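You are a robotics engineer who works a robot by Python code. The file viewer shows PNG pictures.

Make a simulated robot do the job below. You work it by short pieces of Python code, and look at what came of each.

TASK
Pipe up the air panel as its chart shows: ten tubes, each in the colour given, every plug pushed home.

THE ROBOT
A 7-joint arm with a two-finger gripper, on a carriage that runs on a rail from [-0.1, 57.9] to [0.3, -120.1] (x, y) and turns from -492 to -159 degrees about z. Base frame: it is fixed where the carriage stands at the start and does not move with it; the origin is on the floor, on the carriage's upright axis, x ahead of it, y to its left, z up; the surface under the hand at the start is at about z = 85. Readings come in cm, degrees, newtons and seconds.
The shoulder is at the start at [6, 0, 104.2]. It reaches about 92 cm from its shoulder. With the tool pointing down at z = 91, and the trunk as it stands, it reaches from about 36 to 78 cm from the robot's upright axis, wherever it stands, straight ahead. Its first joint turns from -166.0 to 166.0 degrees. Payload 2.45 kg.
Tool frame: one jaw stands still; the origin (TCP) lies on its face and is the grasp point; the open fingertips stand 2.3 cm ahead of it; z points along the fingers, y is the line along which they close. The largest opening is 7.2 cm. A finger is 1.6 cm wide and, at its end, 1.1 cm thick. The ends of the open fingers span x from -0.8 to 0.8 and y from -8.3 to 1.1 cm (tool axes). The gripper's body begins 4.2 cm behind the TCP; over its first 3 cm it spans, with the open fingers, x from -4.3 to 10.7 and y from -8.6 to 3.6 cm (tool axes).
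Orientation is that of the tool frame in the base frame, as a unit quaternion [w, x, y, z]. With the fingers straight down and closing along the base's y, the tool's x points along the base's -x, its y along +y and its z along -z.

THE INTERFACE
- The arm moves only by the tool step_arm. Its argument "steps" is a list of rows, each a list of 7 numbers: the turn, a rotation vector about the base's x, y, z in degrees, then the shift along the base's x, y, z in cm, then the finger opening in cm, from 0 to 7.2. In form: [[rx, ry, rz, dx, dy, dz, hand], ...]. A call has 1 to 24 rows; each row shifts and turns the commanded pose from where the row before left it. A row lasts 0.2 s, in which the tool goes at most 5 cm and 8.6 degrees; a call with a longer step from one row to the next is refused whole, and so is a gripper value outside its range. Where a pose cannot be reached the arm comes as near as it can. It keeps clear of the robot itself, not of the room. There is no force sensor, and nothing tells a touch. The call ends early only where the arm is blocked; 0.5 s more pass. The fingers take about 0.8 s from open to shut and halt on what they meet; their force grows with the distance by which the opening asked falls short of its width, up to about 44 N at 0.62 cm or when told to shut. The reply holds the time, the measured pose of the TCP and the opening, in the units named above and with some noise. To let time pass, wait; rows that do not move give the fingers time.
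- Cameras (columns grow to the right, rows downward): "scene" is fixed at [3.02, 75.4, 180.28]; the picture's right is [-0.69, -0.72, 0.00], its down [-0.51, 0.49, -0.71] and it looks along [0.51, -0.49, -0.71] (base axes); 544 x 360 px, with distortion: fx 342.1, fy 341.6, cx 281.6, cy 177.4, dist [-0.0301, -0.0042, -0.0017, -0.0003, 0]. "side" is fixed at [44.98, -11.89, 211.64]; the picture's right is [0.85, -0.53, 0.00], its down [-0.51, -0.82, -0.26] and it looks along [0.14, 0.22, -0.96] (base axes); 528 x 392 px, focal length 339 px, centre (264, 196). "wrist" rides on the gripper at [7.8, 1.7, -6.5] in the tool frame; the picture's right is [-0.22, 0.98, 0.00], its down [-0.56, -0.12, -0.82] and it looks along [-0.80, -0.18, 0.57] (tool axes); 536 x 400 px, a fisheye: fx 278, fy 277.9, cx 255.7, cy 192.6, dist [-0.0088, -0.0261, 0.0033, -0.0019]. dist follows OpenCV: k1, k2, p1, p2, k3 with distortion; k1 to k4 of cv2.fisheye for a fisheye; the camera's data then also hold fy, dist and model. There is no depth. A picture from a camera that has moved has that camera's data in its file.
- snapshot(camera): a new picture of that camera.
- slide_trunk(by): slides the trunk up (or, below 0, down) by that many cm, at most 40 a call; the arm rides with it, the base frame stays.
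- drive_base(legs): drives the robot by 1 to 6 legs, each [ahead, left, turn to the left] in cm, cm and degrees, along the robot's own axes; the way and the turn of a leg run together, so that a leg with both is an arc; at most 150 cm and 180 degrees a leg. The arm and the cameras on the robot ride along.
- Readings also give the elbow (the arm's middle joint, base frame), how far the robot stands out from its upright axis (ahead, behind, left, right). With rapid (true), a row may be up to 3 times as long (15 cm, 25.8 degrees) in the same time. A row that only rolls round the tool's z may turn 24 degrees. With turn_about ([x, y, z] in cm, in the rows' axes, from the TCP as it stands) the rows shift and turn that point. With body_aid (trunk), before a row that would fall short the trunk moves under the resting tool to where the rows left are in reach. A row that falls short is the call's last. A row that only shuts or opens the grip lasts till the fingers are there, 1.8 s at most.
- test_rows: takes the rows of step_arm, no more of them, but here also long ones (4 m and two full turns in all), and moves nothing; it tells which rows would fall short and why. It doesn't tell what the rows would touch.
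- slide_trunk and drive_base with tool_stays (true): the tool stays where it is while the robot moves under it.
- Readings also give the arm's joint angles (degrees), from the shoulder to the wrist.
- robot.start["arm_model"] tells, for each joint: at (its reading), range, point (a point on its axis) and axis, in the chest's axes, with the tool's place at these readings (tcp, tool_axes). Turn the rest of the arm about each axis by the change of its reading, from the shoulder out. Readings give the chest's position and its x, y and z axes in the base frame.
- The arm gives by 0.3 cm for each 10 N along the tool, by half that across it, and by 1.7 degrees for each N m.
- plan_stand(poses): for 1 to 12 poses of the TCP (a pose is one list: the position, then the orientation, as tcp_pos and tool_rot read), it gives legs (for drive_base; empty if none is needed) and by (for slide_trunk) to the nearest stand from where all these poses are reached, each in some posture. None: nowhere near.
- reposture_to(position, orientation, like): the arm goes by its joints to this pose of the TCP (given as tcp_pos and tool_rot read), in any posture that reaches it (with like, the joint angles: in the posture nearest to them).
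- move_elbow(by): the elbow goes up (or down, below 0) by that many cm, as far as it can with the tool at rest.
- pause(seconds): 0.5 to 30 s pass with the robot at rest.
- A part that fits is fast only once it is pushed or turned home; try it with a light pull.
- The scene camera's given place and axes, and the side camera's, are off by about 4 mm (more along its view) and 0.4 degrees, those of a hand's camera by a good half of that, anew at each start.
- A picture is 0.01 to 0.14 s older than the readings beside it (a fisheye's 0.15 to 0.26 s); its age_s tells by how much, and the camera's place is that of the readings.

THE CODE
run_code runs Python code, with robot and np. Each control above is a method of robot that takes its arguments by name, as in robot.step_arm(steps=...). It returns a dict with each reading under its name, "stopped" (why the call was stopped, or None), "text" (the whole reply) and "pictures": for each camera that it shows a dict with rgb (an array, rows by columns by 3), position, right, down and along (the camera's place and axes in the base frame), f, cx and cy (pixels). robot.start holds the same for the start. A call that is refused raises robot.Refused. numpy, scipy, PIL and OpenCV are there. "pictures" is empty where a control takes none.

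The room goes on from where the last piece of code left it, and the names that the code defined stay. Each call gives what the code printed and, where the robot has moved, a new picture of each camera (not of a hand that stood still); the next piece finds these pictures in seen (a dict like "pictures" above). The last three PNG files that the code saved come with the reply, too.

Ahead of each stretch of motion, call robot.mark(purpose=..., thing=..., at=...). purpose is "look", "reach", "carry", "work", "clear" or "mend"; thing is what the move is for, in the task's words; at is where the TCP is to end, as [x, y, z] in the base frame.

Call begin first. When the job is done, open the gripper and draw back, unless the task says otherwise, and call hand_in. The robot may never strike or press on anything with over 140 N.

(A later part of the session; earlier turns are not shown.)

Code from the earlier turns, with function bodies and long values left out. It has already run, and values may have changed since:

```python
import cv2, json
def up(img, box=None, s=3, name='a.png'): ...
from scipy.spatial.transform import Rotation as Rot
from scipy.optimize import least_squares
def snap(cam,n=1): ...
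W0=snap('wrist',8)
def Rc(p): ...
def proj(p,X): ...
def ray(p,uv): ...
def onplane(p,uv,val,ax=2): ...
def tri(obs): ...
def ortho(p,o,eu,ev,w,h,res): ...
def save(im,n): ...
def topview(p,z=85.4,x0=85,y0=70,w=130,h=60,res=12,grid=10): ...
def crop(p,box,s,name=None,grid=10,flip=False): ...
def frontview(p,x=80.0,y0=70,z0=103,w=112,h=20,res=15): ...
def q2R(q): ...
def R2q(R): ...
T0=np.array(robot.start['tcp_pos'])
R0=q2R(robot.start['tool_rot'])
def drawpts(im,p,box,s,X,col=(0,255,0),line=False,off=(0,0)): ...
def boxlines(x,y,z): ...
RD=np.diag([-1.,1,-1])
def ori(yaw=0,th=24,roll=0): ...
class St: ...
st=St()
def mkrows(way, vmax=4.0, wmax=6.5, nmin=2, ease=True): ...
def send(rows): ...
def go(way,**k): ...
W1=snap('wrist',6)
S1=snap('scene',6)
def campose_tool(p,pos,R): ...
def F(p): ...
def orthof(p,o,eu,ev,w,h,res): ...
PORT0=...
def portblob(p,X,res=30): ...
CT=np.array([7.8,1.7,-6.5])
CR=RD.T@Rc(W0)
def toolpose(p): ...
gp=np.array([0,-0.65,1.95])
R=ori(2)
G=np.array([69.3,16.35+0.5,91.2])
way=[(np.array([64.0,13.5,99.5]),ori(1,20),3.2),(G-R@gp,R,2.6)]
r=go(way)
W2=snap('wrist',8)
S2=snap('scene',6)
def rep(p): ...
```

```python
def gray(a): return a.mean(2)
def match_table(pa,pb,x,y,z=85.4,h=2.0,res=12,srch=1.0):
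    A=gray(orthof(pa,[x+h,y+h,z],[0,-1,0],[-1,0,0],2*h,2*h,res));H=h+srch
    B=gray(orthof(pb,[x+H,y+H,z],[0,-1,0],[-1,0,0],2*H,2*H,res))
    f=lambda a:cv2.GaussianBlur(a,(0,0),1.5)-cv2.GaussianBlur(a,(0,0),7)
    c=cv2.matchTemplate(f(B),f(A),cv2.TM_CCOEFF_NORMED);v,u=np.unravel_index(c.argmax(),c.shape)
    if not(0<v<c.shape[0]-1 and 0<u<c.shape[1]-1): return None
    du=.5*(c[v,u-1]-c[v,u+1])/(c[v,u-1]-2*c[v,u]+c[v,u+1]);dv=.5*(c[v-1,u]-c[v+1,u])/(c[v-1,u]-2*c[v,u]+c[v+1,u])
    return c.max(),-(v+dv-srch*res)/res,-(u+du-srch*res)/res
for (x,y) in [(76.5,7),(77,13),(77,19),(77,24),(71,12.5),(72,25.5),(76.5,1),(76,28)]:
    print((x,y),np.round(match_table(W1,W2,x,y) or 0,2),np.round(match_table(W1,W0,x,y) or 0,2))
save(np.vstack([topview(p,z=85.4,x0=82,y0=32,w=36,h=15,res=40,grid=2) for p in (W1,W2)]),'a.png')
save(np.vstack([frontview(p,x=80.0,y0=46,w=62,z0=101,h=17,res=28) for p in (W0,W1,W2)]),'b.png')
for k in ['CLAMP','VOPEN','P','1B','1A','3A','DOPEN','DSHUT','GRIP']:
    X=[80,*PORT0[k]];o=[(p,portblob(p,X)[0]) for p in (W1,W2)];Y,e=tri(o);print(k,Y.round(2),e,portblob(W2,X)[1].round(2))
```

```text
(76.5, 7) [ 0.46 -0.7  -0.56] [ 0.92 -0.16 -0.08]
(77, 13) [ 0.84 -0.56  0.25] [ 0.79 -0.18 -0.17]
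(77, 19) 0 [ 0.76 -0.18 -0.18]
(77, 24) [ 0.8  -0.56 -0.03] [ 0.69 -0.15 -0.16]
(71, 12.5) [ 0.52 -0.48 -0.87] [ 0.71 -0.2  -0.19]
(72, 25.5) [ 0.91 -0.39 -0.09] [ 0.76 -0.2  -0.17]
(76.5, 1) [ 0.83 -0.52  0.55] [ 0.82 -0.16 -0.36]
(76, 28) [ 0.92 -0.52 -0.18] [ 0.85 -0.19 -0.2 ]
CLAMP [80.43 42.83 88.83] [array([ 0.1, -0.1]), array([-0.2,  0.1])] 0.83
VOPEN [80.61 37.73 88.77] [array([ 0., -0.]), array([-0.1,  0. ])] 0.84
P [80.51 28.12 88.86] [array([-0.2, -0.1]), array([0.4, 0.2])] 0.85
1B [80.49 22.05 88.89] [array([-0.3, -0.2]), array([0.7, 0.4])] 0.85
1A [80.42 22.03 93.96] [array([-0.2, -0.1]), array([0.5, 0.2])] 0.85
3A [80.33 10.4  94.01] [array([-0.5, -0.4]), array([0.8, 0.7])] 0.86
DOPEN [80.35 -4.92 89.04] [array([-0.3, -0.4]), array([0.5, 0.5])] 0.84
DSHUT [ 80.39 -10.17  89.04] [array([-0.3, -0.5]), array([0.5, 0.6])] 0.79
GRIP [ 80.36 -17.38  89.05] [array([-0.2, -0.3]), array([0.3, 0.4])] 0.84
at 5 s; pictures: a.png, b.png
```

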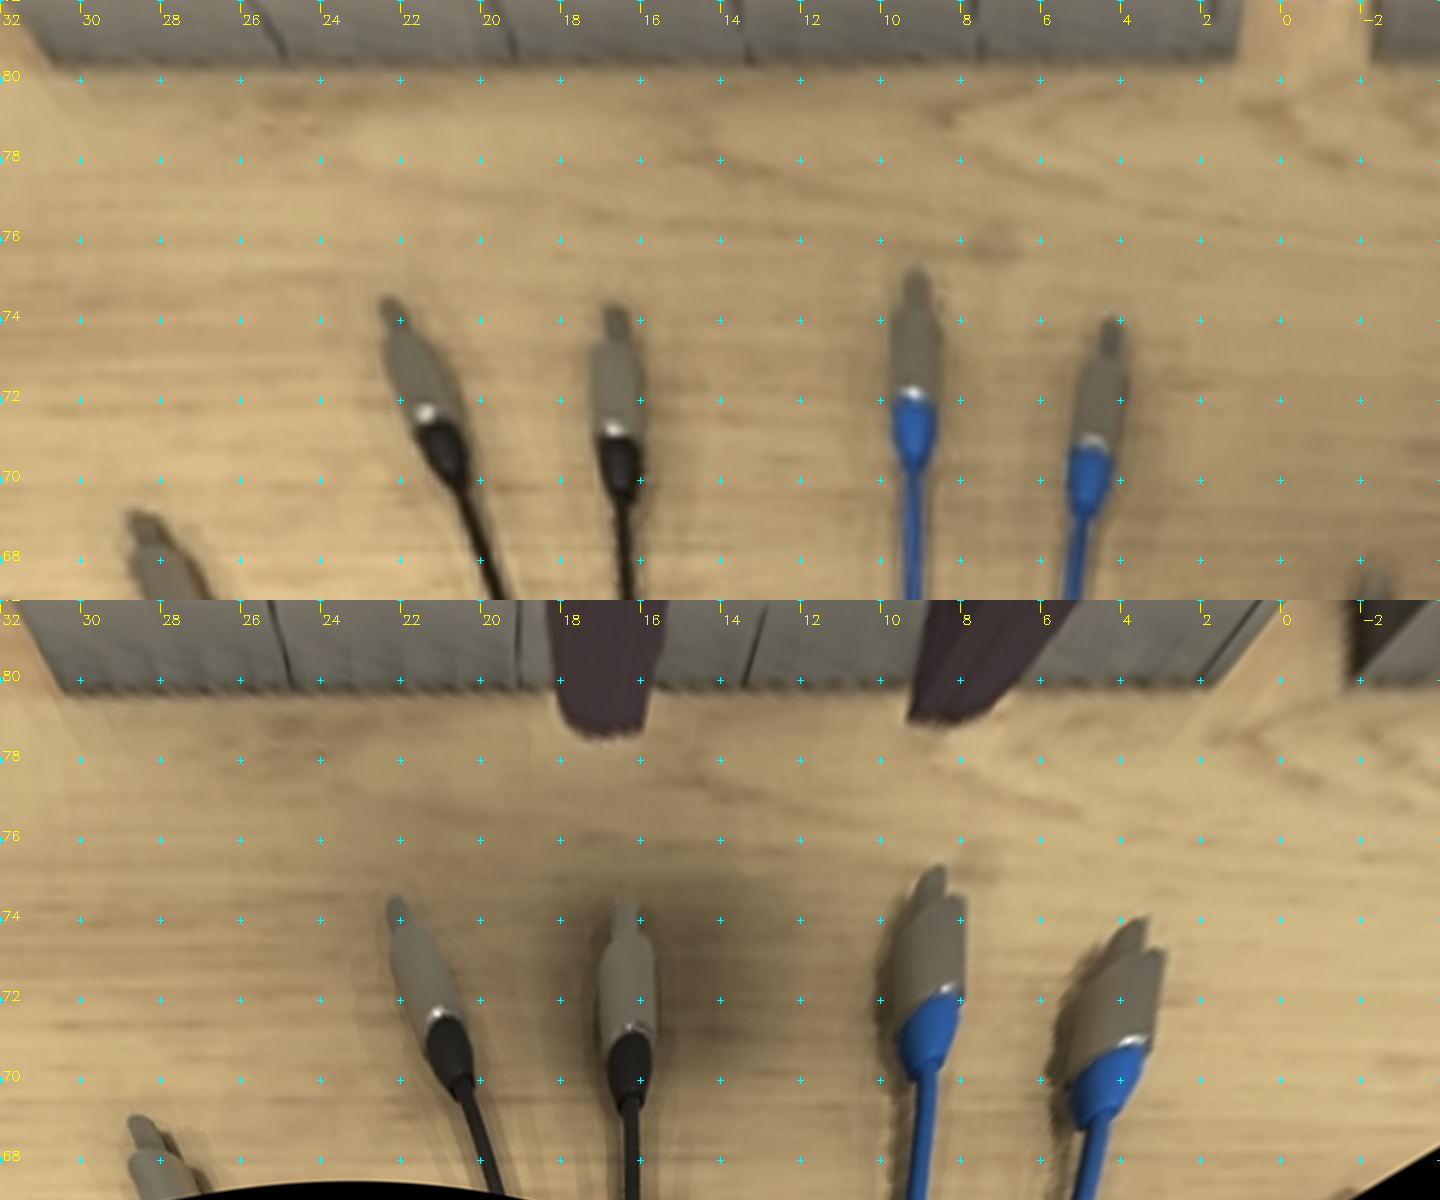

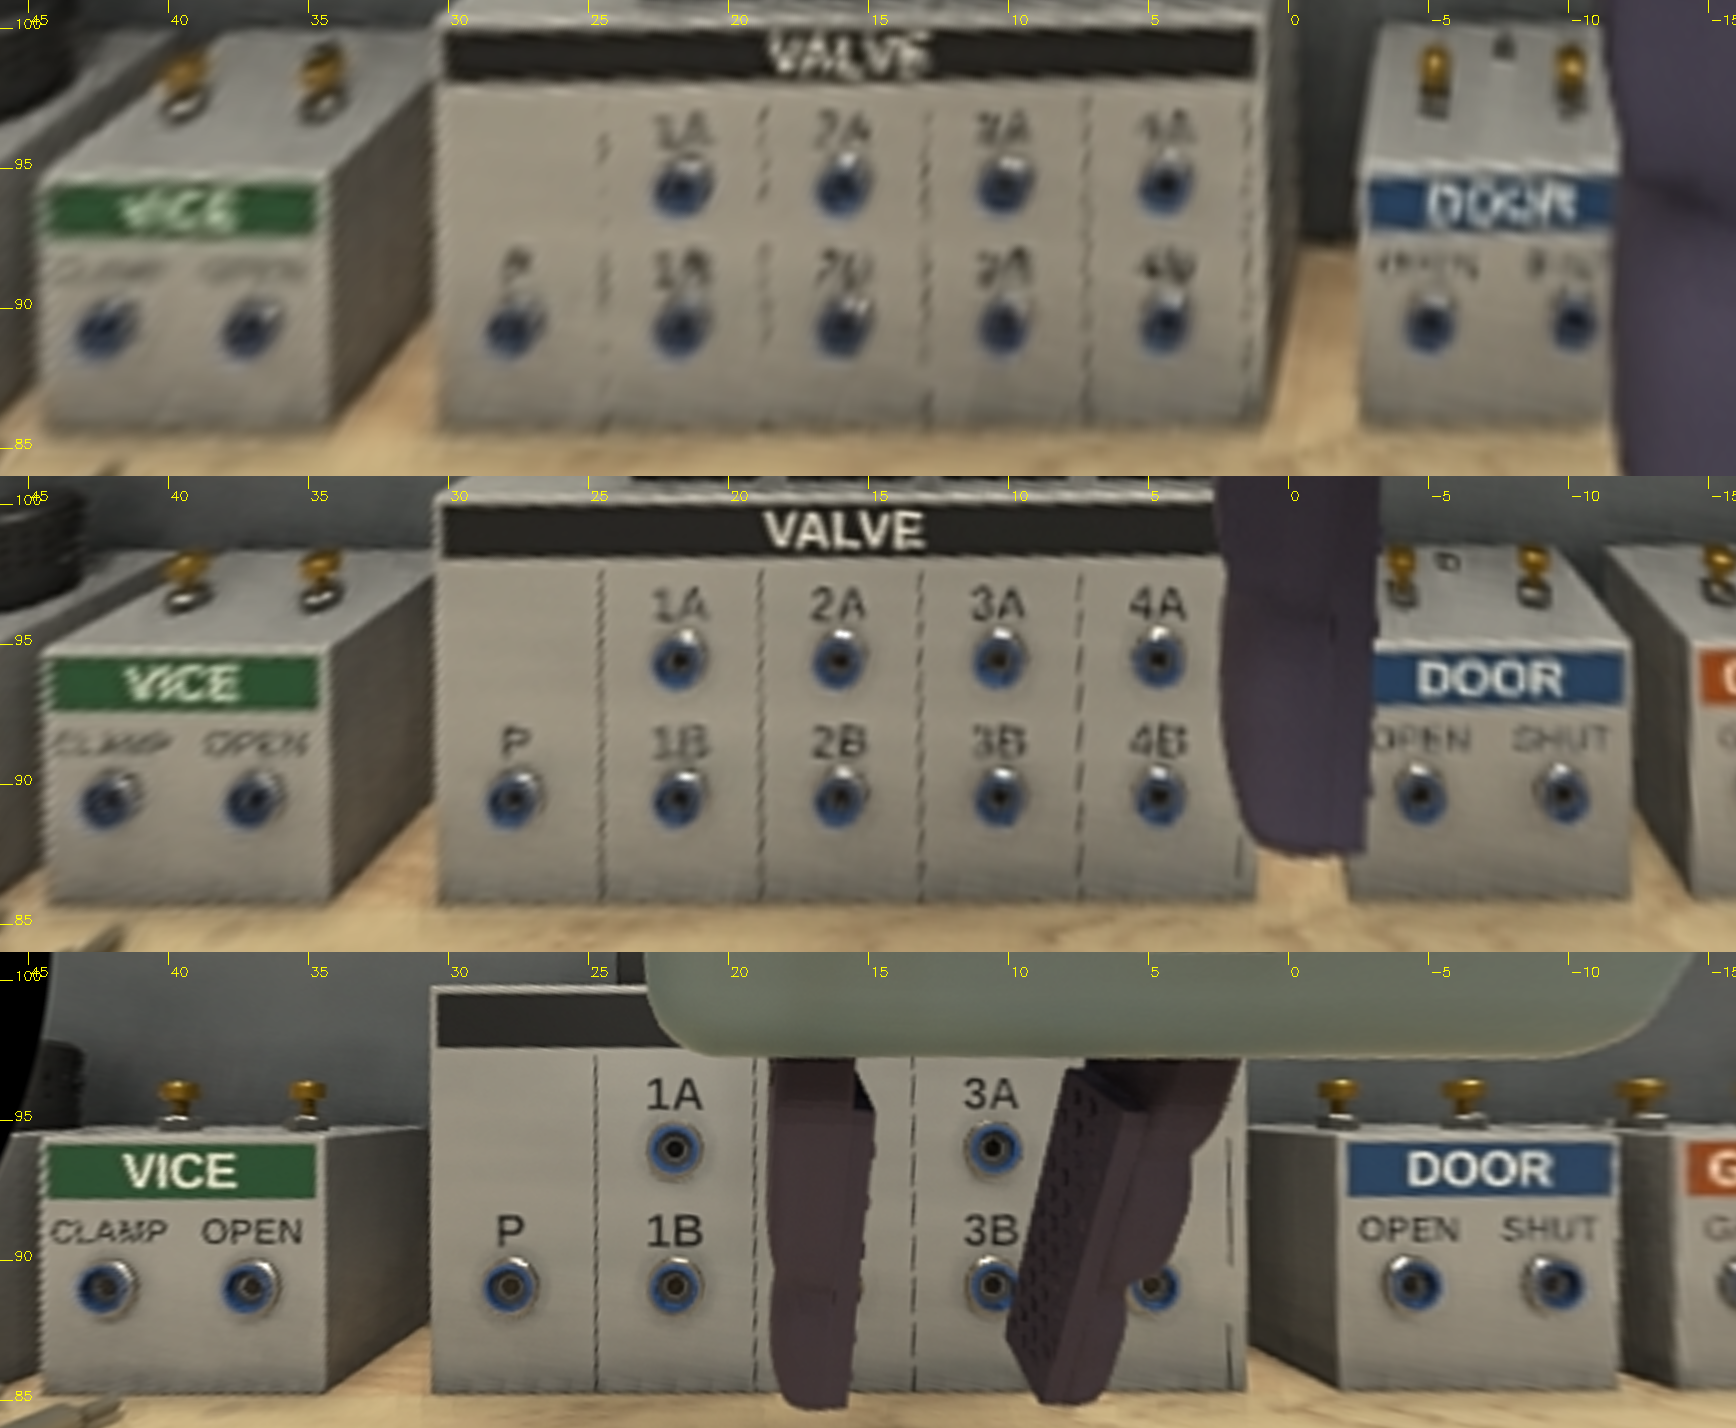

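```python
def corr(p,m):
    q=dict(p);R=Rc(p);q['position']=p['position']+R@m[:3];R2=R@Rot.from_rotvec(np.radians(m[3:6])).as_matrix()
    q['right'],q['down'],q['along']=R2.T;return q
def match_plane(pa,pb,c,eu,ev,h=1.5,res=14,srch=0.8):
    c=np.array(c,float);eu=np.array(eu,float);ev=np.array(ev,float);H=h+srch
    n=round(h*res);N=round(H*res)
    A=gray(orthof(pa,c-n/res*(eu+ev),eu,ev,(2*n+.5)/res,(2*n+.5)/res,res));B=gray(orthof(pb,c-N/res*(eu+ev),eu,ev,(2*N+.5)/res,(2*N+.5)/res,res))
    f=lambda a:cv2.GaussianBlur(a,(0,0),1.5)-cv2.GaussianBlur(a,(0,0),7)
    cc=cv2.matchTemplate(f(B),f(A),cv2.TM_CCOEFF_NORMED);v,u=np.unravel_index(cc.argmax(),cc.shape)
    if not(0<v<cc.shape[0]-1 and 0<u<cc.shape[1]-1): return None
    du=.5*(cc[v,u-1]-cc[v,u+1])/(cc[v,u-1]-2*cc[v,u]+cc[v,u+1]);dv=.5*(cc[v-1,u]-cc[v+1,u])/(cc[v-1,u]-2*cc[v,u]+cc[v+1,u])
    return cc.max(),c+(u+du-(N-n))/res*eu+(v+dv-(N-n))/res*ev
VIEWS=[W0,W1,W2]
vis={0:[k for k in PORT0 if k not in('GRIP',)],1:[k for k in PORT0 if k not in('MAIN','FREE','GRIP')],2:['CLAMP','VOPEN','P','1B','1A','3A','DOPEN','DSHUT','GRIP','FREE']}
POBS=[(i,k,portblob(VIEWS[i],[80.35,PORT0[k][0]*1.012+0.03,PORT0[k][1]-0.42])[0]) for i in vis for k in vis[i]]
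TOBS=[];FOBS=[]
for (x,y) in [(77.5,7),(77.5,11),(77.5,14),(77.5,21),(77.5,24),(72,12.7),(72,25.5),(77.5,1),(77,28),(74,0),(78,4),(74,28),(77,-4),(77,32)]:
    c=[x,y,85.05];a=match_plane(W1,W2,c,[0,-1,0],[-1,0,0]);b=match_plane(W1,W0,c,[0,-1,0],[-1,0,0])
    if a and a[0]>0.75:
        o=[(1,proj(W1,c)[0]),(2,proj(W2,a[1])[0])]
        if b and b[0]>0.75:o.append((0,proj(W0,b[1])[0]))
        TOBS.append((c,o));print(c,round(a[0],2),(a[1]-c).round(2),b and (b[1]-c).round(2))
for (y,z) in [(40.2,92.9),(-7.4,93),(28.1,90.8),(22.1,90.8),(22.1,95.8),(10.4,95.8),(42.7,90.8),(37.6,90.8),(-10.2,90.8)]:
    c=[80.9,y,z];a=match_plane(W1,W2,c,[0,-1,0],[0,0,-1],h=.8,res=20,srch=.6);b=match_plane(W1,W0,c,[0,-1,0],[0,0,-1],h=.8,res=20,srch=.6)
    if a and a[0]>0.7:
        o=[(1,proj(W1,c)[0]),(2,proj(W2,a[1])[0])]
        if b and b[0]>0.75:o.append((0,proj(W0,b[1])[0]))
        FOBS.append((c,o));print(c,round(a[0],2),(a[1]-c).round(2),b and (b[1]-c).round(2))
KEYS=list(PORT0)
def unpack(x):
    m=x[:6];xp,sl,zl,zu,zt,xf=x[6:12];ys=x[12:32];i=32
    T=x[i:i+2*len(TOBS)].reshape(-1,2);i+=T.size;Fp=x[i:i+2*len(FOBS)].reshape(-1,2);i+=Fp.size;V=x[i:].reshape(-1,6)
    PP={k:np.array([xp+sl*y,y,zu if k[1:]=='A' else zl]) for k,y in zip(KEYS,ys)}
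    return m,PP,zt,xf,sl,T,Fp,V
def resid(x,vs=(0.02,0.03)):
    m,PP,zt,xf,sl,T,Fp,V=unpack(x);C=[corr(p,m+v) for p,v in zip(VIEWS,V)]
    e=[m[:3]/0.2,m[3:]/0.25,V[:,:3].ravel()/vs[0],V[:,3:].ravel()/vs[1]]
    for i,k,uv in POBS:e.append((proj(C[i],PP[k])[0]-uv)/0.25)
    for (c,o),t in zip(TOBS,T):
        for i,uv in o:e.append((proj(C[i],[*t,zt])[0]-uv)/0.4)
    for (c,o),t in zip(FOBS,Fp):
        for i,uv in o:e.append((proj(C[i],[xf+sl*t[0],*t])[0]-uv)/0.3)
    return np.concatenate(e)
def runBA():
    x0=np.r_[np.zeros(6),80.35,0,89,94,85,80.9,[PORT0[k][0] for k in KEYS],np.ravel([c[:2] for c,o in TOBS]),np.ravel([c[1:] for c,o in FOBS]),np.zeros(6*len(VIEWS))]
    s=least_squares(resid,x0,loss='soft_l1');sd=np.sqrt(np.diag(np.linalg.inv(s.jac.T@s.jac)))
    print('rms',np.sqrt(np.mean(resid(s.x)**2)));print(s.x[:12].round(3));print(sd[:12].round(3));print(unpack(s.x)[-1].round(3))
    return s.x
xb=runBA();M,PP,ZT,XF,SL=unpack(xb)[:5]
for k in PP:print(k,PP[k].round(2))
```

```text
[77.5, 7, 85.05] 0.84 [-0.3   0.04  0.  ] [-0.2  -0.17  0.  ]
[77.5, 11, 85.05] 0.93 [-0.3   0.09  0.  ] [-0.22 -0.1   0.  ]
[77.5, 14, 85.05] 0.91 [-0.31  0.02  0.  ] [-0.27 -0.22  0.  ]
[77.5, 21, 85.05] 0.84 [-0.34 -0.17  0.  ] [-0.28 -0.2   0.  ]
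[77.5, 24, 85.05] 0.87 [-0.33 -0.1   0.  ] [-0.31 -0.16  0.  ]
[72, 25.5, 85.05] 0.93 [-0.26 -0.1   0.  ] [-0.26 -0.18  0.  ]
[77.5, 1, 85.05] 0.89 [-0.3   0.06  0.  ] [-0.19 -0.23  0.  ]
[77, 28, 85.05] 0.9 [-0.33 -0.17  0.  ] [-0.23 -0.18  0.  ]
[74, 0, 85.05] 0.91 [-0.26  0.11  0.  ] [-0.23 -0.1   0.  ]
[78, 4, 85.05] 0.92 [-0.33  0.03  0.  ] [-0.2  -0.12  0.  ]
[74, 28, 85.05] 0.93 [-0.28 -0.13  0.  ] [-0.22 -0.19  0.  ]
[77, -4, 85.05] 0.94 [-0.33  0.08  0.  ] [-0.26 -0.28  0.  ]
[77, 32, 85.05] 0.93 [-0.32 -0.17  0.  ] [-0.19 -0.24  0.  ]
[80.9, 40.2, 92.9] 0.86 [0.   0.06 0.05] [ 0.    0.09 -0.32]
[80.9, -7.4, 93] 0.91 [ 0.   -0.38 -0.05] [ 0.   -0.09 -0.24]
[80.9, 28.1, 90.8] 0.86 [ 0.   -0.04  0.02] [ 0.    0.05 -0.25]
[80.9, 22.1, 90.8] 0.81 [ 0.   -0.16 -0.  ] [ 0.    0.02 -0.27]
[80.9, 22.1, 95.8] 0.85 [ 0.   -0.16  0.05] [ 0.    0.   -0.28]
[80.9, 10.4, 95.8] 0.83 [ 0.   -0.25  0.04] [ 0.   -0.04 -0.29]
[80.9, 42.7, 90.8] 0.81 [0.   0.17 0.05] [ 0.    0.18 -0.31]
[80.9, 37.6, 90.8] 0.81 [0.   0.02 0.03] [ 0.    0.15 -0.32]
rms 0.5615822086031027
[-2.7000e-02 -1.2000e-02  1.0000e-03  4.9000e-02  4.3000e-02  1.6000e-02
  8.0308e+01 -5.0000e-03  8.8929e+01  9.3930e+01  8.4917e+01  8.0631e+01]
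[0.202 0.193 0.181 0.122 0.083 0.052 0.188 0.002 0.188 0.184 0.195 0.186]
[[ 0.011  0.01   0.005 -0.041  0.008  0.014]
 [-0.078 -0.021 -0.016  0.122 -0.018 -0.021]
 [ 0.011  0.006  0.008 -0.004  0.008  0.005]]
MAIN [79.97 62.3  88.93]
FIN [80.01 55.07 88.93]
FOUT [80.03 49.74 88.93]
CLAMP [80.07 42.51 88.93]
VOPEN [80.1  37.33 88.93]
P [80.15 27.95 88.93]
1B [80.19 21.96 88.93]
2B [80.22 16.15 88.93]
3B [80.25 10.36 88.93]
4B [80.28  4.54 88.93]
1A [80.19 21.97 93.93]
2A [80.22 16.16 93.93]
3A [80.25 10.37 93.93]
4A [80.28  4.56 93.93]
DOPEN [80.34 -4.97 88.93]
DSHUT [ 80.36 -10.2   88.93]
GRIP [ 80.4  -17.5   88.93]
FREE [ 80.43 -22.68  88.93]
CHIPS [ 80.47 -30.04  88.93]
PROBE [ 80.5  -35.28  88.93]
at 5 s; pictures: none, as the robot has not moved
```

```python
a=crop(W0,(85,140,135,190),16,grid=5);b=crop(W1,(120,128,170,178),16,grid=5);c=crop(W2,(150,122,200,172),16,grid=5);d=crop(W0,(240,100,290,150),16,grid=5)
save(np.vstack([np.hstack([a,b]),np.hstack([c,d])]),'a.png')
WT=dict(W0);WT['position']=CT.copy();WT['right'],WT['down'],WT['along']=CR.T
for w in [0,7.2,4.5,2.6]: print(w,proj(WT,[[.8,-w,2.3],[-.8,-w,2.3]]).round(1).tolist())
```

```text
0 [[252.1, 116.0], [260.3, 143.0]]
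7.2 [[110.1, 148.0], [126.4, 167.9]]
4.5 [[154.8, 136.2], [169.7, 158.9]]
2.6 [[192.7, 127.5], [205.5, 152.2]]
at 5 s; pictures: a.png
```

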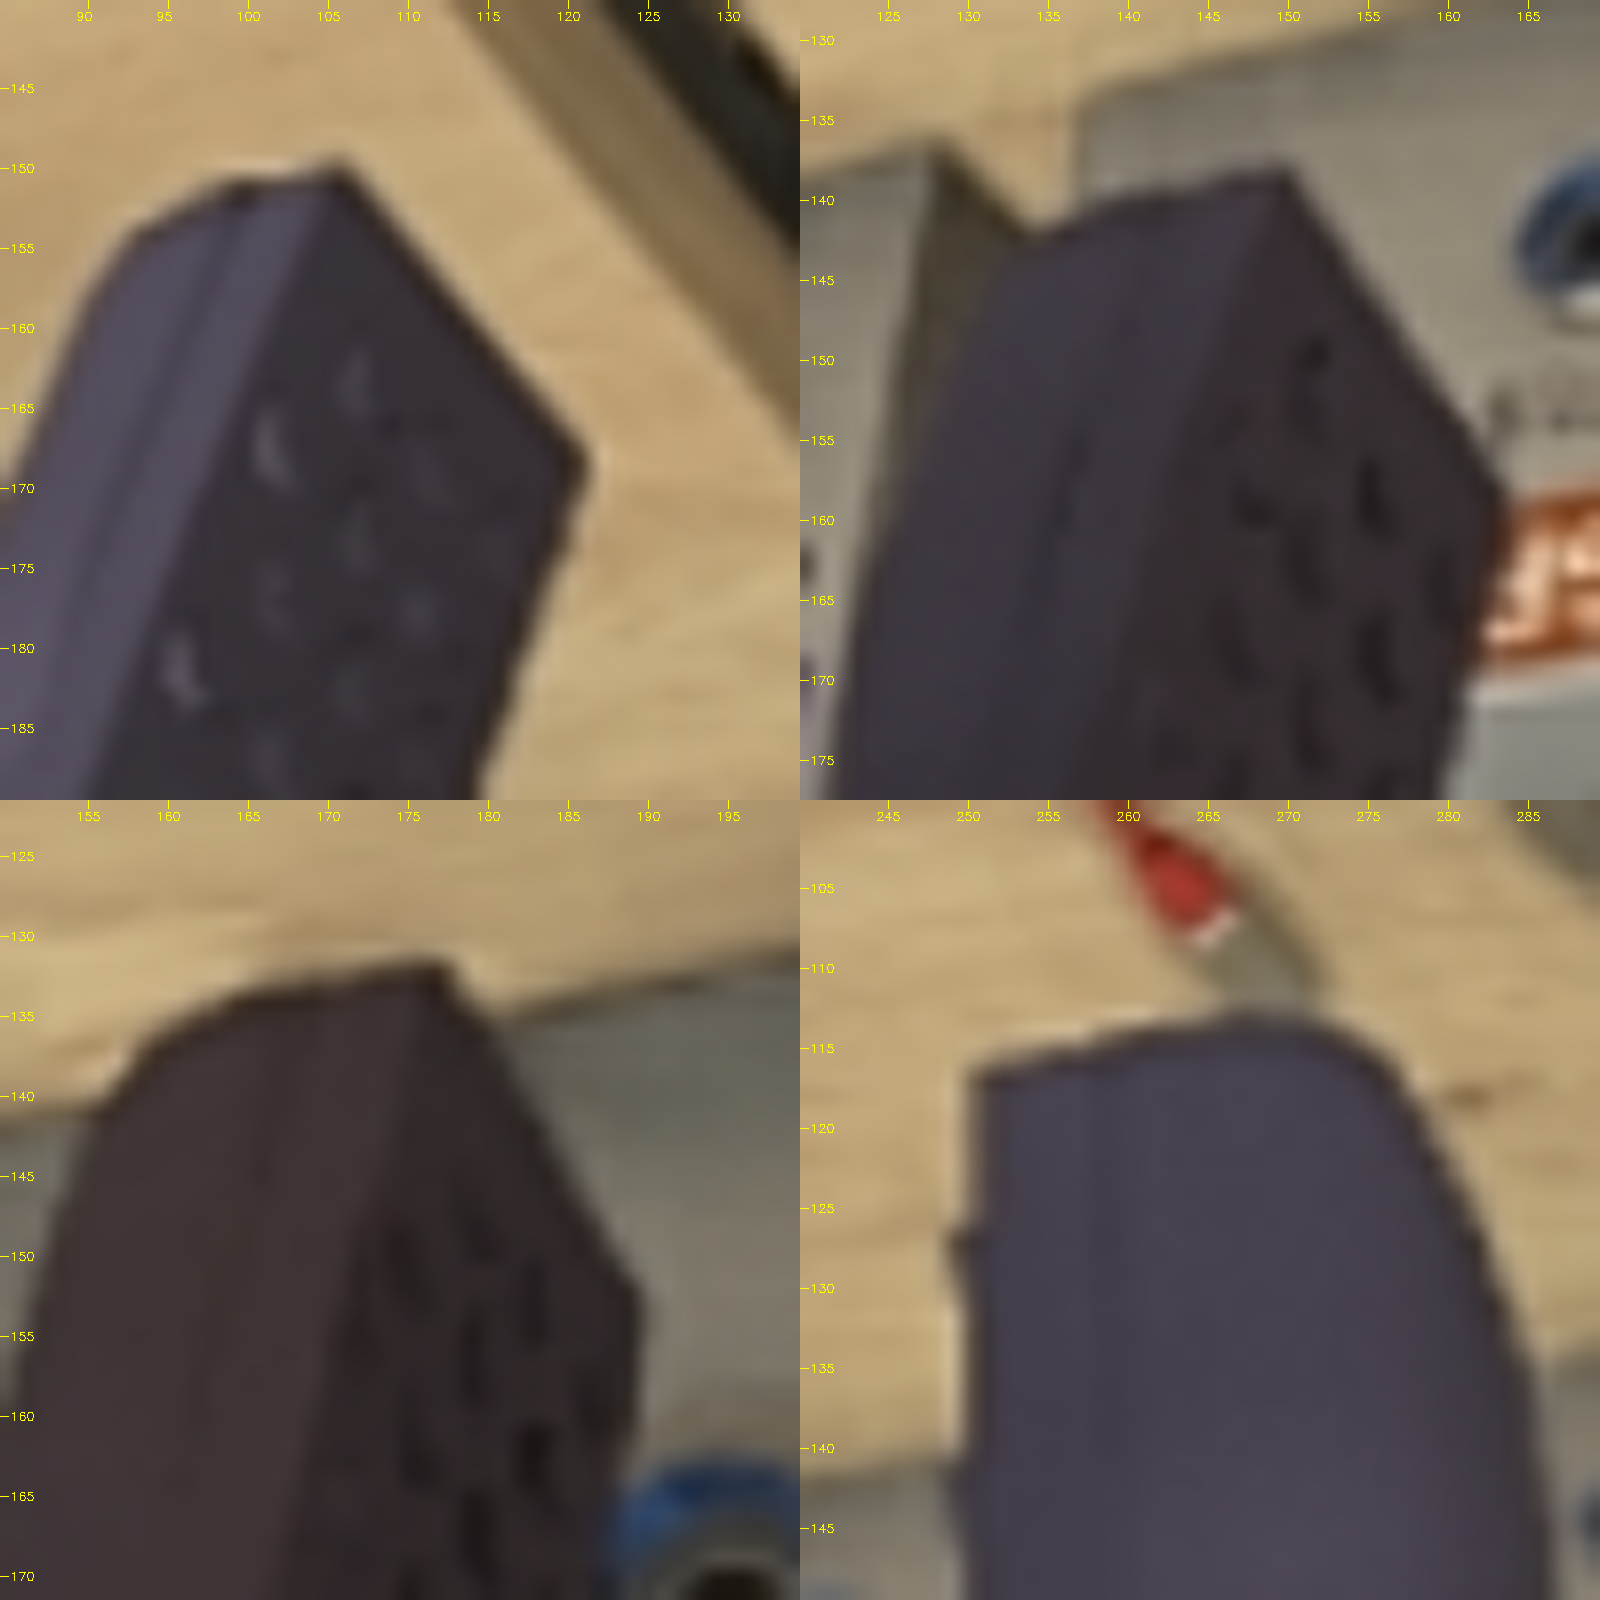

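```python
p=snap('wrist',2);print(p['age_s'],W2['age_s'],W1['age_s'],p['position'],W2['position'])
print(np.abs(F(p)-F(W2)).mean())
save(np.hstack([crop(p,(150,122,215,172),12,grid=5),crop(seen['wrist'],(150,122,215,172),12,grid=5)]),'a.png')
print(st.r['text'])
for w in [3.0,3.2,3.4]: print(w,proj(WT,[[.8,-w,2.3],[-.8,-w,2.3]]).round(1).tolist())
```

```text
0.192 0.192 0.207 [58.56 18.89 95.95] [58.56 18.89 95.95]
1.7362945
time: 4.6
tcp_pos: [68.51, 17.4, 93.26]
tool_rot: [0.206, -0.015, 0.978, 0.004]
width: 2.57
joint angles: [-20.8, 46.1, -5.5, 88.4, -12.8, 26.4, 14.4]
elbow: [35.81, 11.0, 129.84]
joints allow a turn about the tool's z of: [230.0, -220.0]
trunk travel left (down, up): [-52.5, 6.5]
robot x, y, heading: [-0.33, -0.26, -0.1]
stands out: [70.5, 22.8, 78.9, 141.1]
chest position: [-0.06, 0.03, 104.36]
chest axes: [[1.0, 0.0, 0.0], [0.0, 1.0, 0.0], [0.0, 0.0, 1.0]]
3.0 [[184.3, 129.4], [197.6, 153.6]]
3.2 [[180.2, 130.3], [193.7, 154.3]]
3.4 [[176.1, 131.2], [189.9, 155.0]]
at 5 s; pictures: a.png
```

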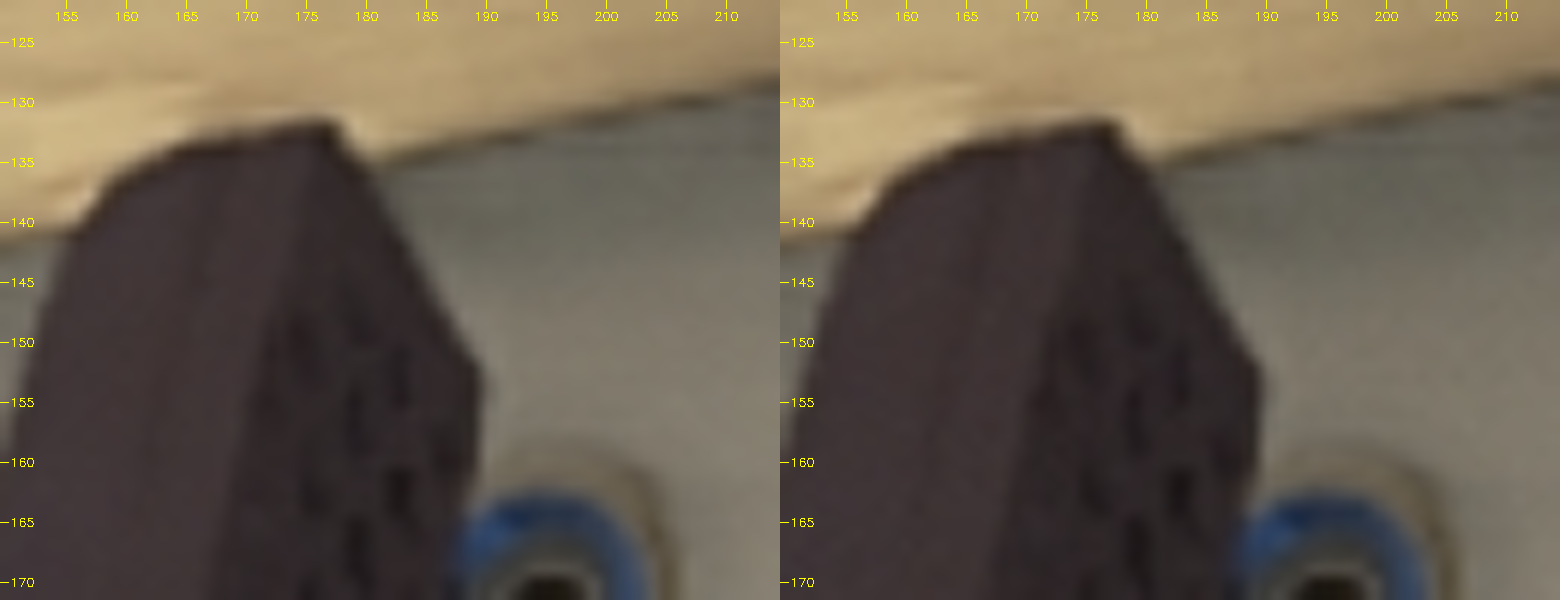

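```python
CT=np.array([7.8,1.85,-6.5]);WT['position']=CT.copy()
DIM=dict(Lb=1.35,rb0=0.36,rb1=0.58,r=0.65,L=2.2,Ls=1.25,rs=0.3)
def axis(yaw,pit): y,p=np.radians([yaw,pit]);return np.array([np.cos(y)*np.cos(p),np.sin(y)*np.cos(p),np.sin(p)])
def circ(c,a,r,n=72):
    u=np.cross(a,[0,0,1.]);u/=np.linalg.norm(u);v=np.cross(u,a);t=np.linspace(0,2*np.pi,n,endpoint=False)
    return c+r*(np.outer(np.cos(t),u)+np.outer(np.sin(t),v))
def parts(x,D=None):
    # x: rear end of the metal body (xyz), yaw, pitch
    D=D or DIM;c=np.array(x[:3]);a=axis(x[3],x[4])
    return {'boot':np.vstack([circ(c-D['Lb']*a,a,D['rb0']),circ(c,a,D['rb1'])]),
            'body':np.vstack([circ(c+0.06*a,a,D['r']),circ(c+(D['L']-0.06)*a,a,D['r'])]),
            'stem':np.vstack([circ(c+D['L']*a,a,D['rs']),circ(c+(D['L']+D['Ls'])*a,a,D['rs'])])}
def hull(p,X):
    uv=proj(p,X);i=cv2.convexHull(uv.astype(np.float32),returnPoints=False)[:,0];return uv[i]
def drawplug(im,p,box,s,x,D=None):
    for (k,X),col in zip(parts(x,D).items(),[(255,255,0),(0,255,0),(0,255,255)]):
        h=((hull(p,X)-box[:2]+.5)*s*16).astype(np.int32);cv2.polylines(im,[h],True,col,1,cv2.LINE_AA,4)
def showplug(p,x,s=10,h=40,D=None,both=True):
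    c=proj(p,np.array(x[:3])+0.8*axis(x[3],x[4]))[0].round().astype(int)
    u0=int(np.clip(c[0]-h,0,p['rgb'].shape[1]-2*h));v0=int(np.clip(c[1]-h,0,p['rgb'].shape[0]-2*h))
    box=np.array([u0,v0,u0+2*h,v0+2*h]);im=crop(p,box,s);im=np.clip(255*(im/255.)**0.75,0,255).astype(np.uint8);im2=im.copy();drawplug(im2,p,box,s,x,D)
    return np.hstack([im,im2]) if both else im2
from scipy.ndimage import map_coordinates
def samp(img,uv): return np.stack([map_coordinates(img[...,c],[uv[...,1],uv[...,0]],order=3,mode='nearest',prefilter=False) for c in range(3)],-1)
from scipy.ndimage import spline_filter
def prep(p):
    if 'sp' not in p: p['sp']=np.stack([spline_filter(np.sqrt(F(p)[...,c]+4)*16,3) for c in range(3)],-1)
    return p['sp']
def contour(p,x,D=None,occ=()):
    H={k:hull(p,X) for k,X in parts(x,D).items()};out=[]
    a=axis(x[3],x[4]);D=D or DIM
    tube=hull(p,np.vstack([circ(x[:3]-D['Lb']*a,a,.3),circ(x[:3]-(D['Lb']+1.5)*a,a,.4)]))
    ins=lambda h,q,m:cv2.pointPolygonTest(h.astype(np.float32),(float(q[0]),float(q[1])),True)>-m
    for k,front in [('boot',[tube]),('body',[H['boot'],tube]),('stem',[H['boot'],H['body']])]:
        h=H[k];hh=np.vstack([h,h[:1]]);d=np.r_[0,np.cumsum(np.linalg.norm(np.diff(hh,axis=0),axis=1))];t=np.arange(0,d[-1],1.0)
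        f=lambda t:np.stack([np.interp(t%d[-1],d,hh[:,i]) for i in range(2)],1)
        q=f(t);tg=f(t+.4)-f(t-.4);n=np.stack([tg[:,1],-tg[:,0]],1);n/=np.linalg.norm(n,axis=1)[:,None];n*=np.sign(((q-h.mean(0))*n).sum(1))[:,None]
        for qi,ni in zip(q,n):
            if qi.min()<3 or any(ins(o,qi,1.2) for o in front) or any(ins(o,qi,1.5) for o in occ):continue
            out.append((k,qi,ni))
    return out
def edges(p,x,D=None,occ=(),srch=2.5):
    C=contour(p,x,D,occ);q=np.array([c[1] for c in C]);n=np.array([c[2] for c in C]);t=np.arange(-srch,srch+.01,.125);img=prep(p)
    uv=q[:,None]+t[None,:,None]*n[:,None];tg=np.stack([-n[:,1],n[:,0]],1)[:,None]
    g=np.mean([samp(img,uv+.6*n[:,None]+k*tg)-samp(img,uv-.6*n[:,None]+k*tg) for k in(-.7,0,.7)],0)
    chroma=g[...,0]-g[...,2];lum=g.mean(-1)
    isboot=np.array([c[0]=='boot' for c in C])[:,None]
    sc=np.where(isboot,np.linalg.norm(g,axis=-1),np.sqrt(lum**2+9*chroma**2))
    i=(sc*np.exp(-(t/srch)**2*.5)).argmax(1);w=sc[np.arange(len(i)),i];ok=(i>0)&(i<len(t)-1)&(w>3)
    return [(C[j][0],q[j]+t[i[j]]*n[j],n[j],min(1,w[j]/18)) for j in range(len(C)) if ok[j]]
def edgeres(p,x,E,D=None):
    U={k:proj(p,X) for k,X in parts(x,D).items()};r=[]
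    for k in U:
        e=[a for a in E if a[0]==k]
        if not e:continue
        q=np.array([a[1] for a in e]);n=np.array([a[2] for a in e]);w=np.array([a[3] for a in e])
        r.append(w*((U[k]@n.T).max(0)-(q*n).sum(1)))
    return np.concatenate(r)
xb_=[70.9,16.35,85.57,2,0];xa_=[71.2,21.0,85.57,19,0]
save(np.vstack([showplug(W2,xb_),showplug(W2,xa_)]),'a.png')
```

```text
at 5 s; pictures: a.png
```

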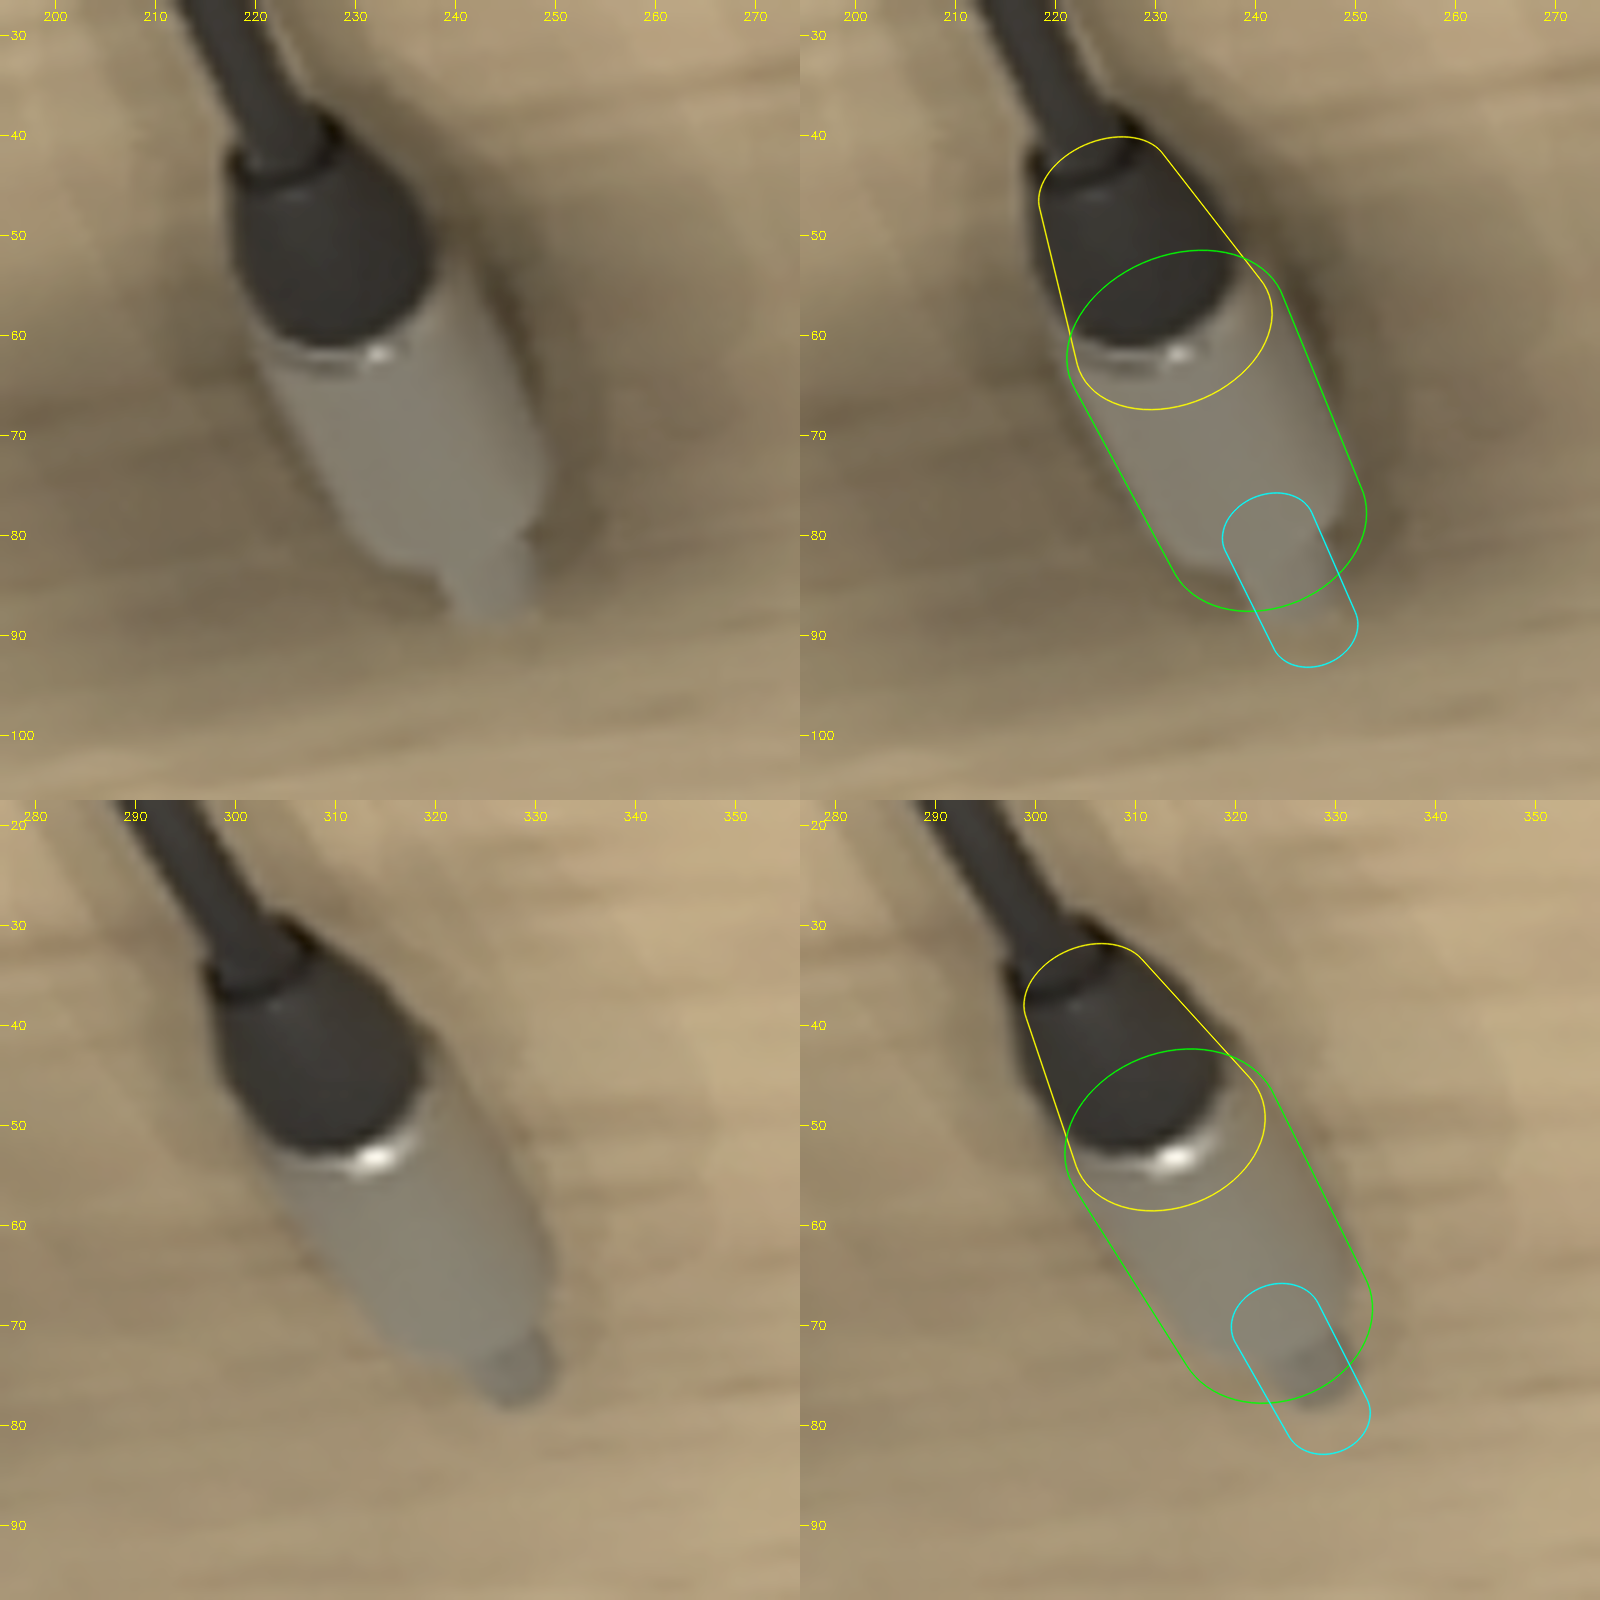

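```python
DIM=dict(Lb=1.2,rb0=0.36,rb1=0.56,Lc=0.3,r=0.65,L=2.3,Ls=1.25,rs=0.3)
def parts(x,D=None):
    D=D or DIM;c=np.array(x[:3]);a=axis(x[3],x[4])
    return {'boot':np.vstack([circ(c-D['Lb']*a,a,D['rb0']),circ(c-D['Lc']*a,a,D['rb1']),circ(c,a,D['rb1'])]),
            'body':np.vstack([circ(c+0.08*a,a,D['r']),circ(c+(D['L']-0.08)*a,a,D['r'])]),
            'stem':np.vstack([circ(c+D['L']*a,a,D['rs']),circ(c+(D['L']+D['Ls'])*a,a,D['rs'])])}
C1=corr(W1,M+unpack(xb)[-1][1]);C2=corr(W2,M+unpack(xb)[-1][2])
X4=np.array([[70.4,16.35,85.57,2,0],[70.7,20.9,85.57,19,0],[71.4,9.2,85.57,0,0],[70.2,4.8,85.57,-9,0]])
DK=list(DIM);d0=np.array([DIM[k] for k in DK])
for it,sr in enumerate([4,3,2.5,2,2,1.5]):
    EE=[[edges(c,x,srch=sr if c is C2 else min(sr,2)) for c in (C1,C2)] for x in X4]
    def f(v):
        D=dict(zip(DK,v[:8]));X=v[8:].reshape(4,5);e=[(v[:8]-d0)/(0.2 if it>1 else 0.02)*.3]
        for x,Es in zip(X,EE):
            e.append([(x[2]-ZT-D['r'])/0.1*.3*3,x[4]/2*.3])
            for c,E in zip((C1,C2),Es):e.append(edgeres(c,x,E,D))
        return np.concatenate(e)
    s=least_squares(f,np.r_[[DIM[k] for k in DK],X4.ravel()],loss='soft_l1',f_scale=.3,diff_step=None,x_scale='jac');DIM=dict(zip(DK,s.x[:8]));X4=s.x[8:].reshape(4,5)
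print({k:round(v,2) for k,v in DIM.items()});print(X4.round(2),np.std(s.fun))
save(np.vstack([np.hstack([showplug(C2,x,h=32,s=12,both=False) for x in X4[i:i+2]]) for i in (0,2)]),'a.png')
```

```text
{'Lb': np.float64(1.24), 'rb0': np.float64(0.3), 'rb1': np.float64(0.52), 'Lc': np.float64(0.44), 'r': np.float64(0.64), 'L': np.float64(2.21), 'Ls': np.float64(1.09), 'rs': np.float64(0.29)}
[[ 70.39  16.33  85.56   2.43   1.  ]
 [ 70.75  20.83  85.54  20.59   0.64]
 [ 71.23   9.03  85.59  -0.3   -0.13]
 [ 70.1    4.72  85.33 -10.66   6.34]] 0.3450444947148382
at 5 s; pictures: a.png
```

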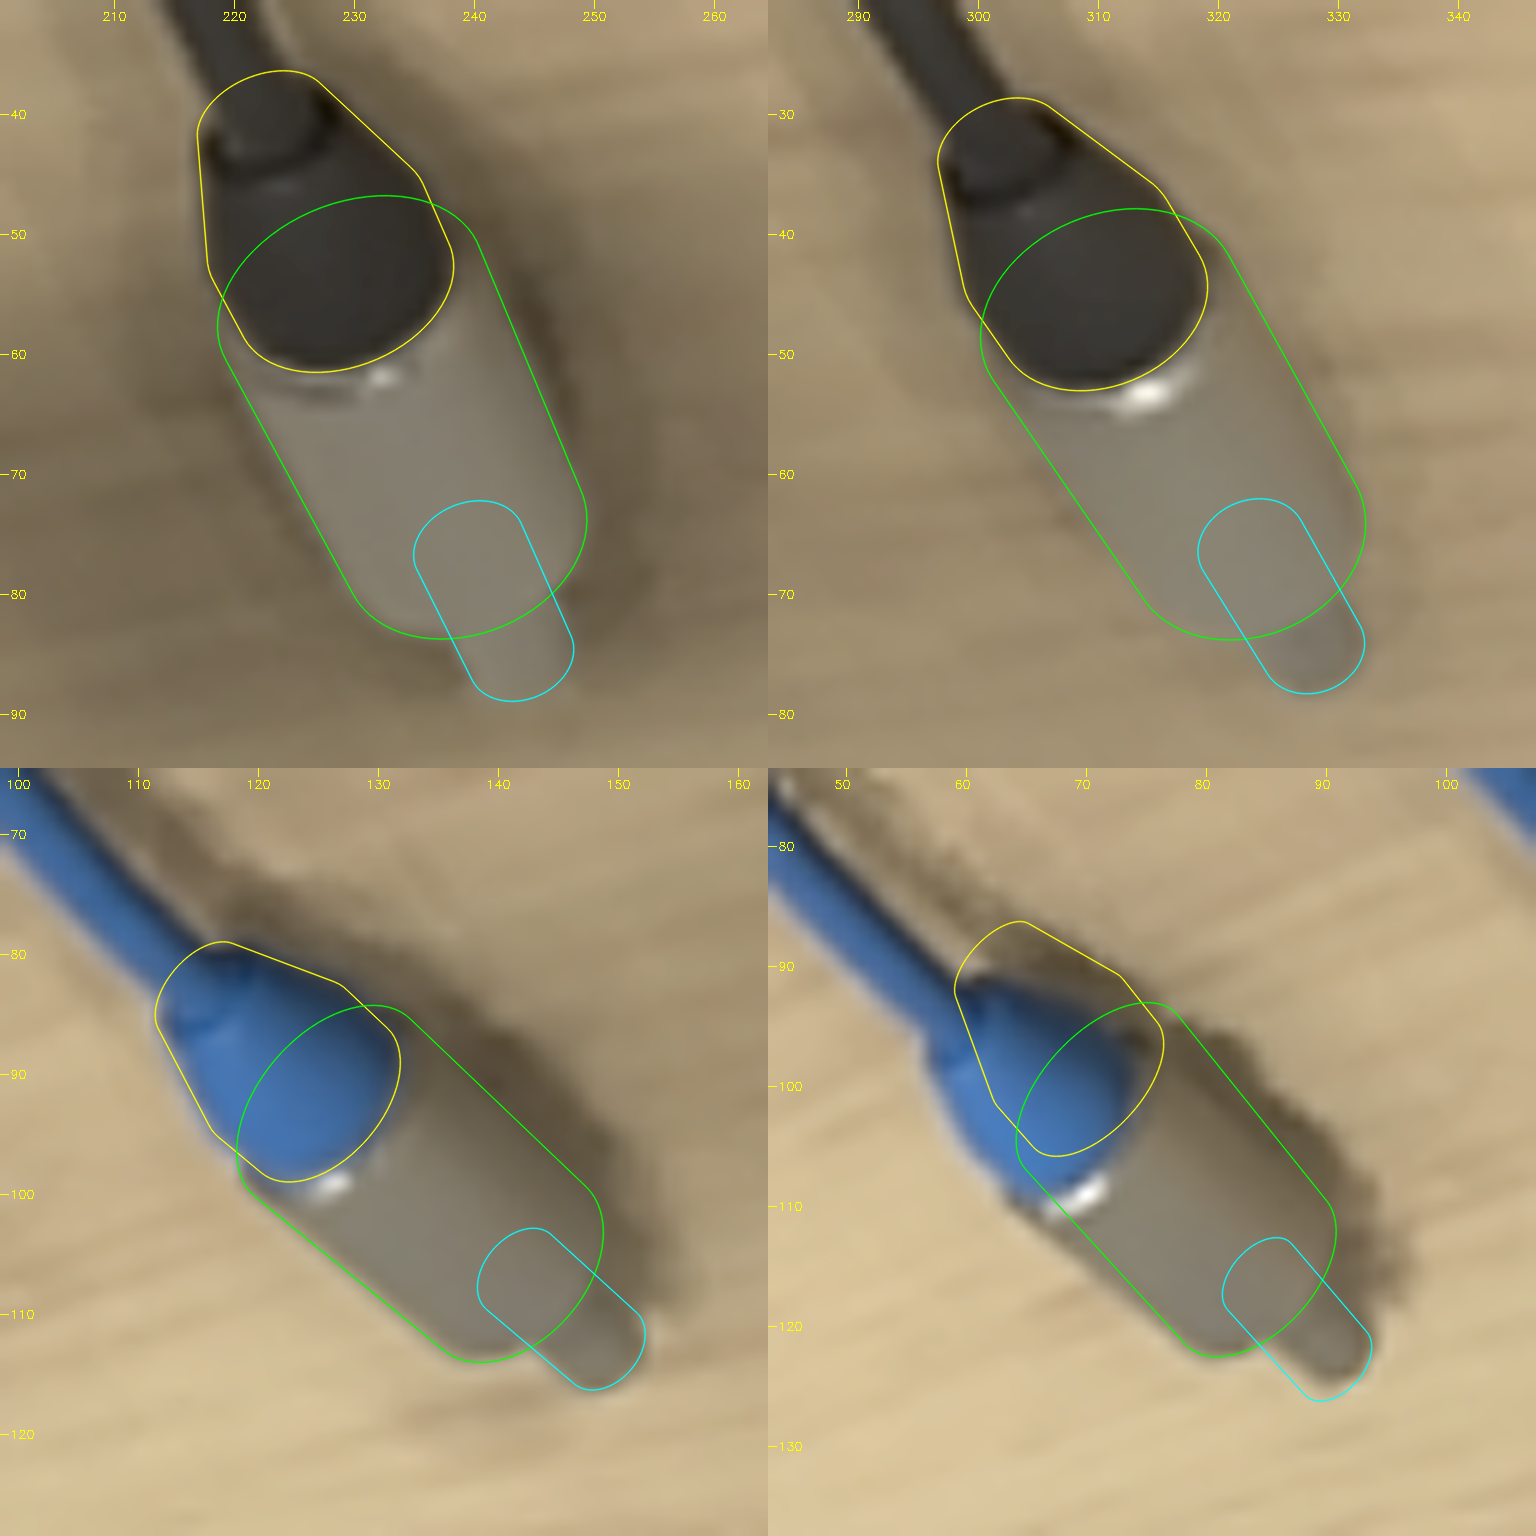

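```python
DIM=dict(Lb=1.17,rb0=0.32,rb1=0.52,Lc=0.42,r=0.65,L=2.2,Ls=1.1,rs=0.29)
TH=25;GR=np.array([0.94,-0.65,1.65])   # plug's rear point in the tool frame
_mk=mkrows
def mkrows(way,rest=1,**k):
    w=way[-1][2];way=[(a[0],a[1],st.w) for a in way]
    rows=_mk(way,**k)
    for r_ in rows:r_[6]=float(w)
    return rows+[[0,0,0,0,0,0,float(w)]]*rest
def look(n=4):
    p=snap('wrist',n);p['cmd']=(st.p.copy(),st.R.copy());p['w']=st.r['width'];t,R=toolpose(p)
    st.dp=t-st.p;st.dR=R@st.R.T
    print('tool',t.round(2),'dev',st.dp.round(2),np.degrees(Rot.from_matrix(st.dR).as_rotvec()).round(2));return p
def cmd(t,R): return t-st.dp,st.dR.T@R
t,R=toolpose(W2);st.dp=t-st.p;st.dR=R@st.R.T
x=X4[0];R=ori(x[3],TH);t=np.array([x[0],x[1],ZT+0.65+0.05])-R@(GR+[0,-0.22,0])
print(t,st.dp)
pc,Rc_=cmd(t,R)
r=go([(pc,Rc_,2.6)],vmax=2.0)
W3=look(6)
im=crop(W3,(150,60,330,200),8);drawplug(im,W3,np.array((150,60,330,200)),8,x);save(im,'a.png')
```

```text
[70.50989286 17.2053461  87.5096556 ] [-0.1142255  -0.12084242  0.15796987]
t 5.9 tcp [70.68, 17.27, 87.55] err [ 0.06 -0.06  0.2 ] [ 0.06 -0.05  0.17] w 2.65 q [-19.7, 53.4, -5.2, 84.6, -11.7, 20.6, 15.3] 
tool [70.66 17.21 87.44] dev [ 0.04 -0.11  0.09] [0.01 0.11 0.12]
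at 6 s; pictures: scene, wrist, side, a.png
```

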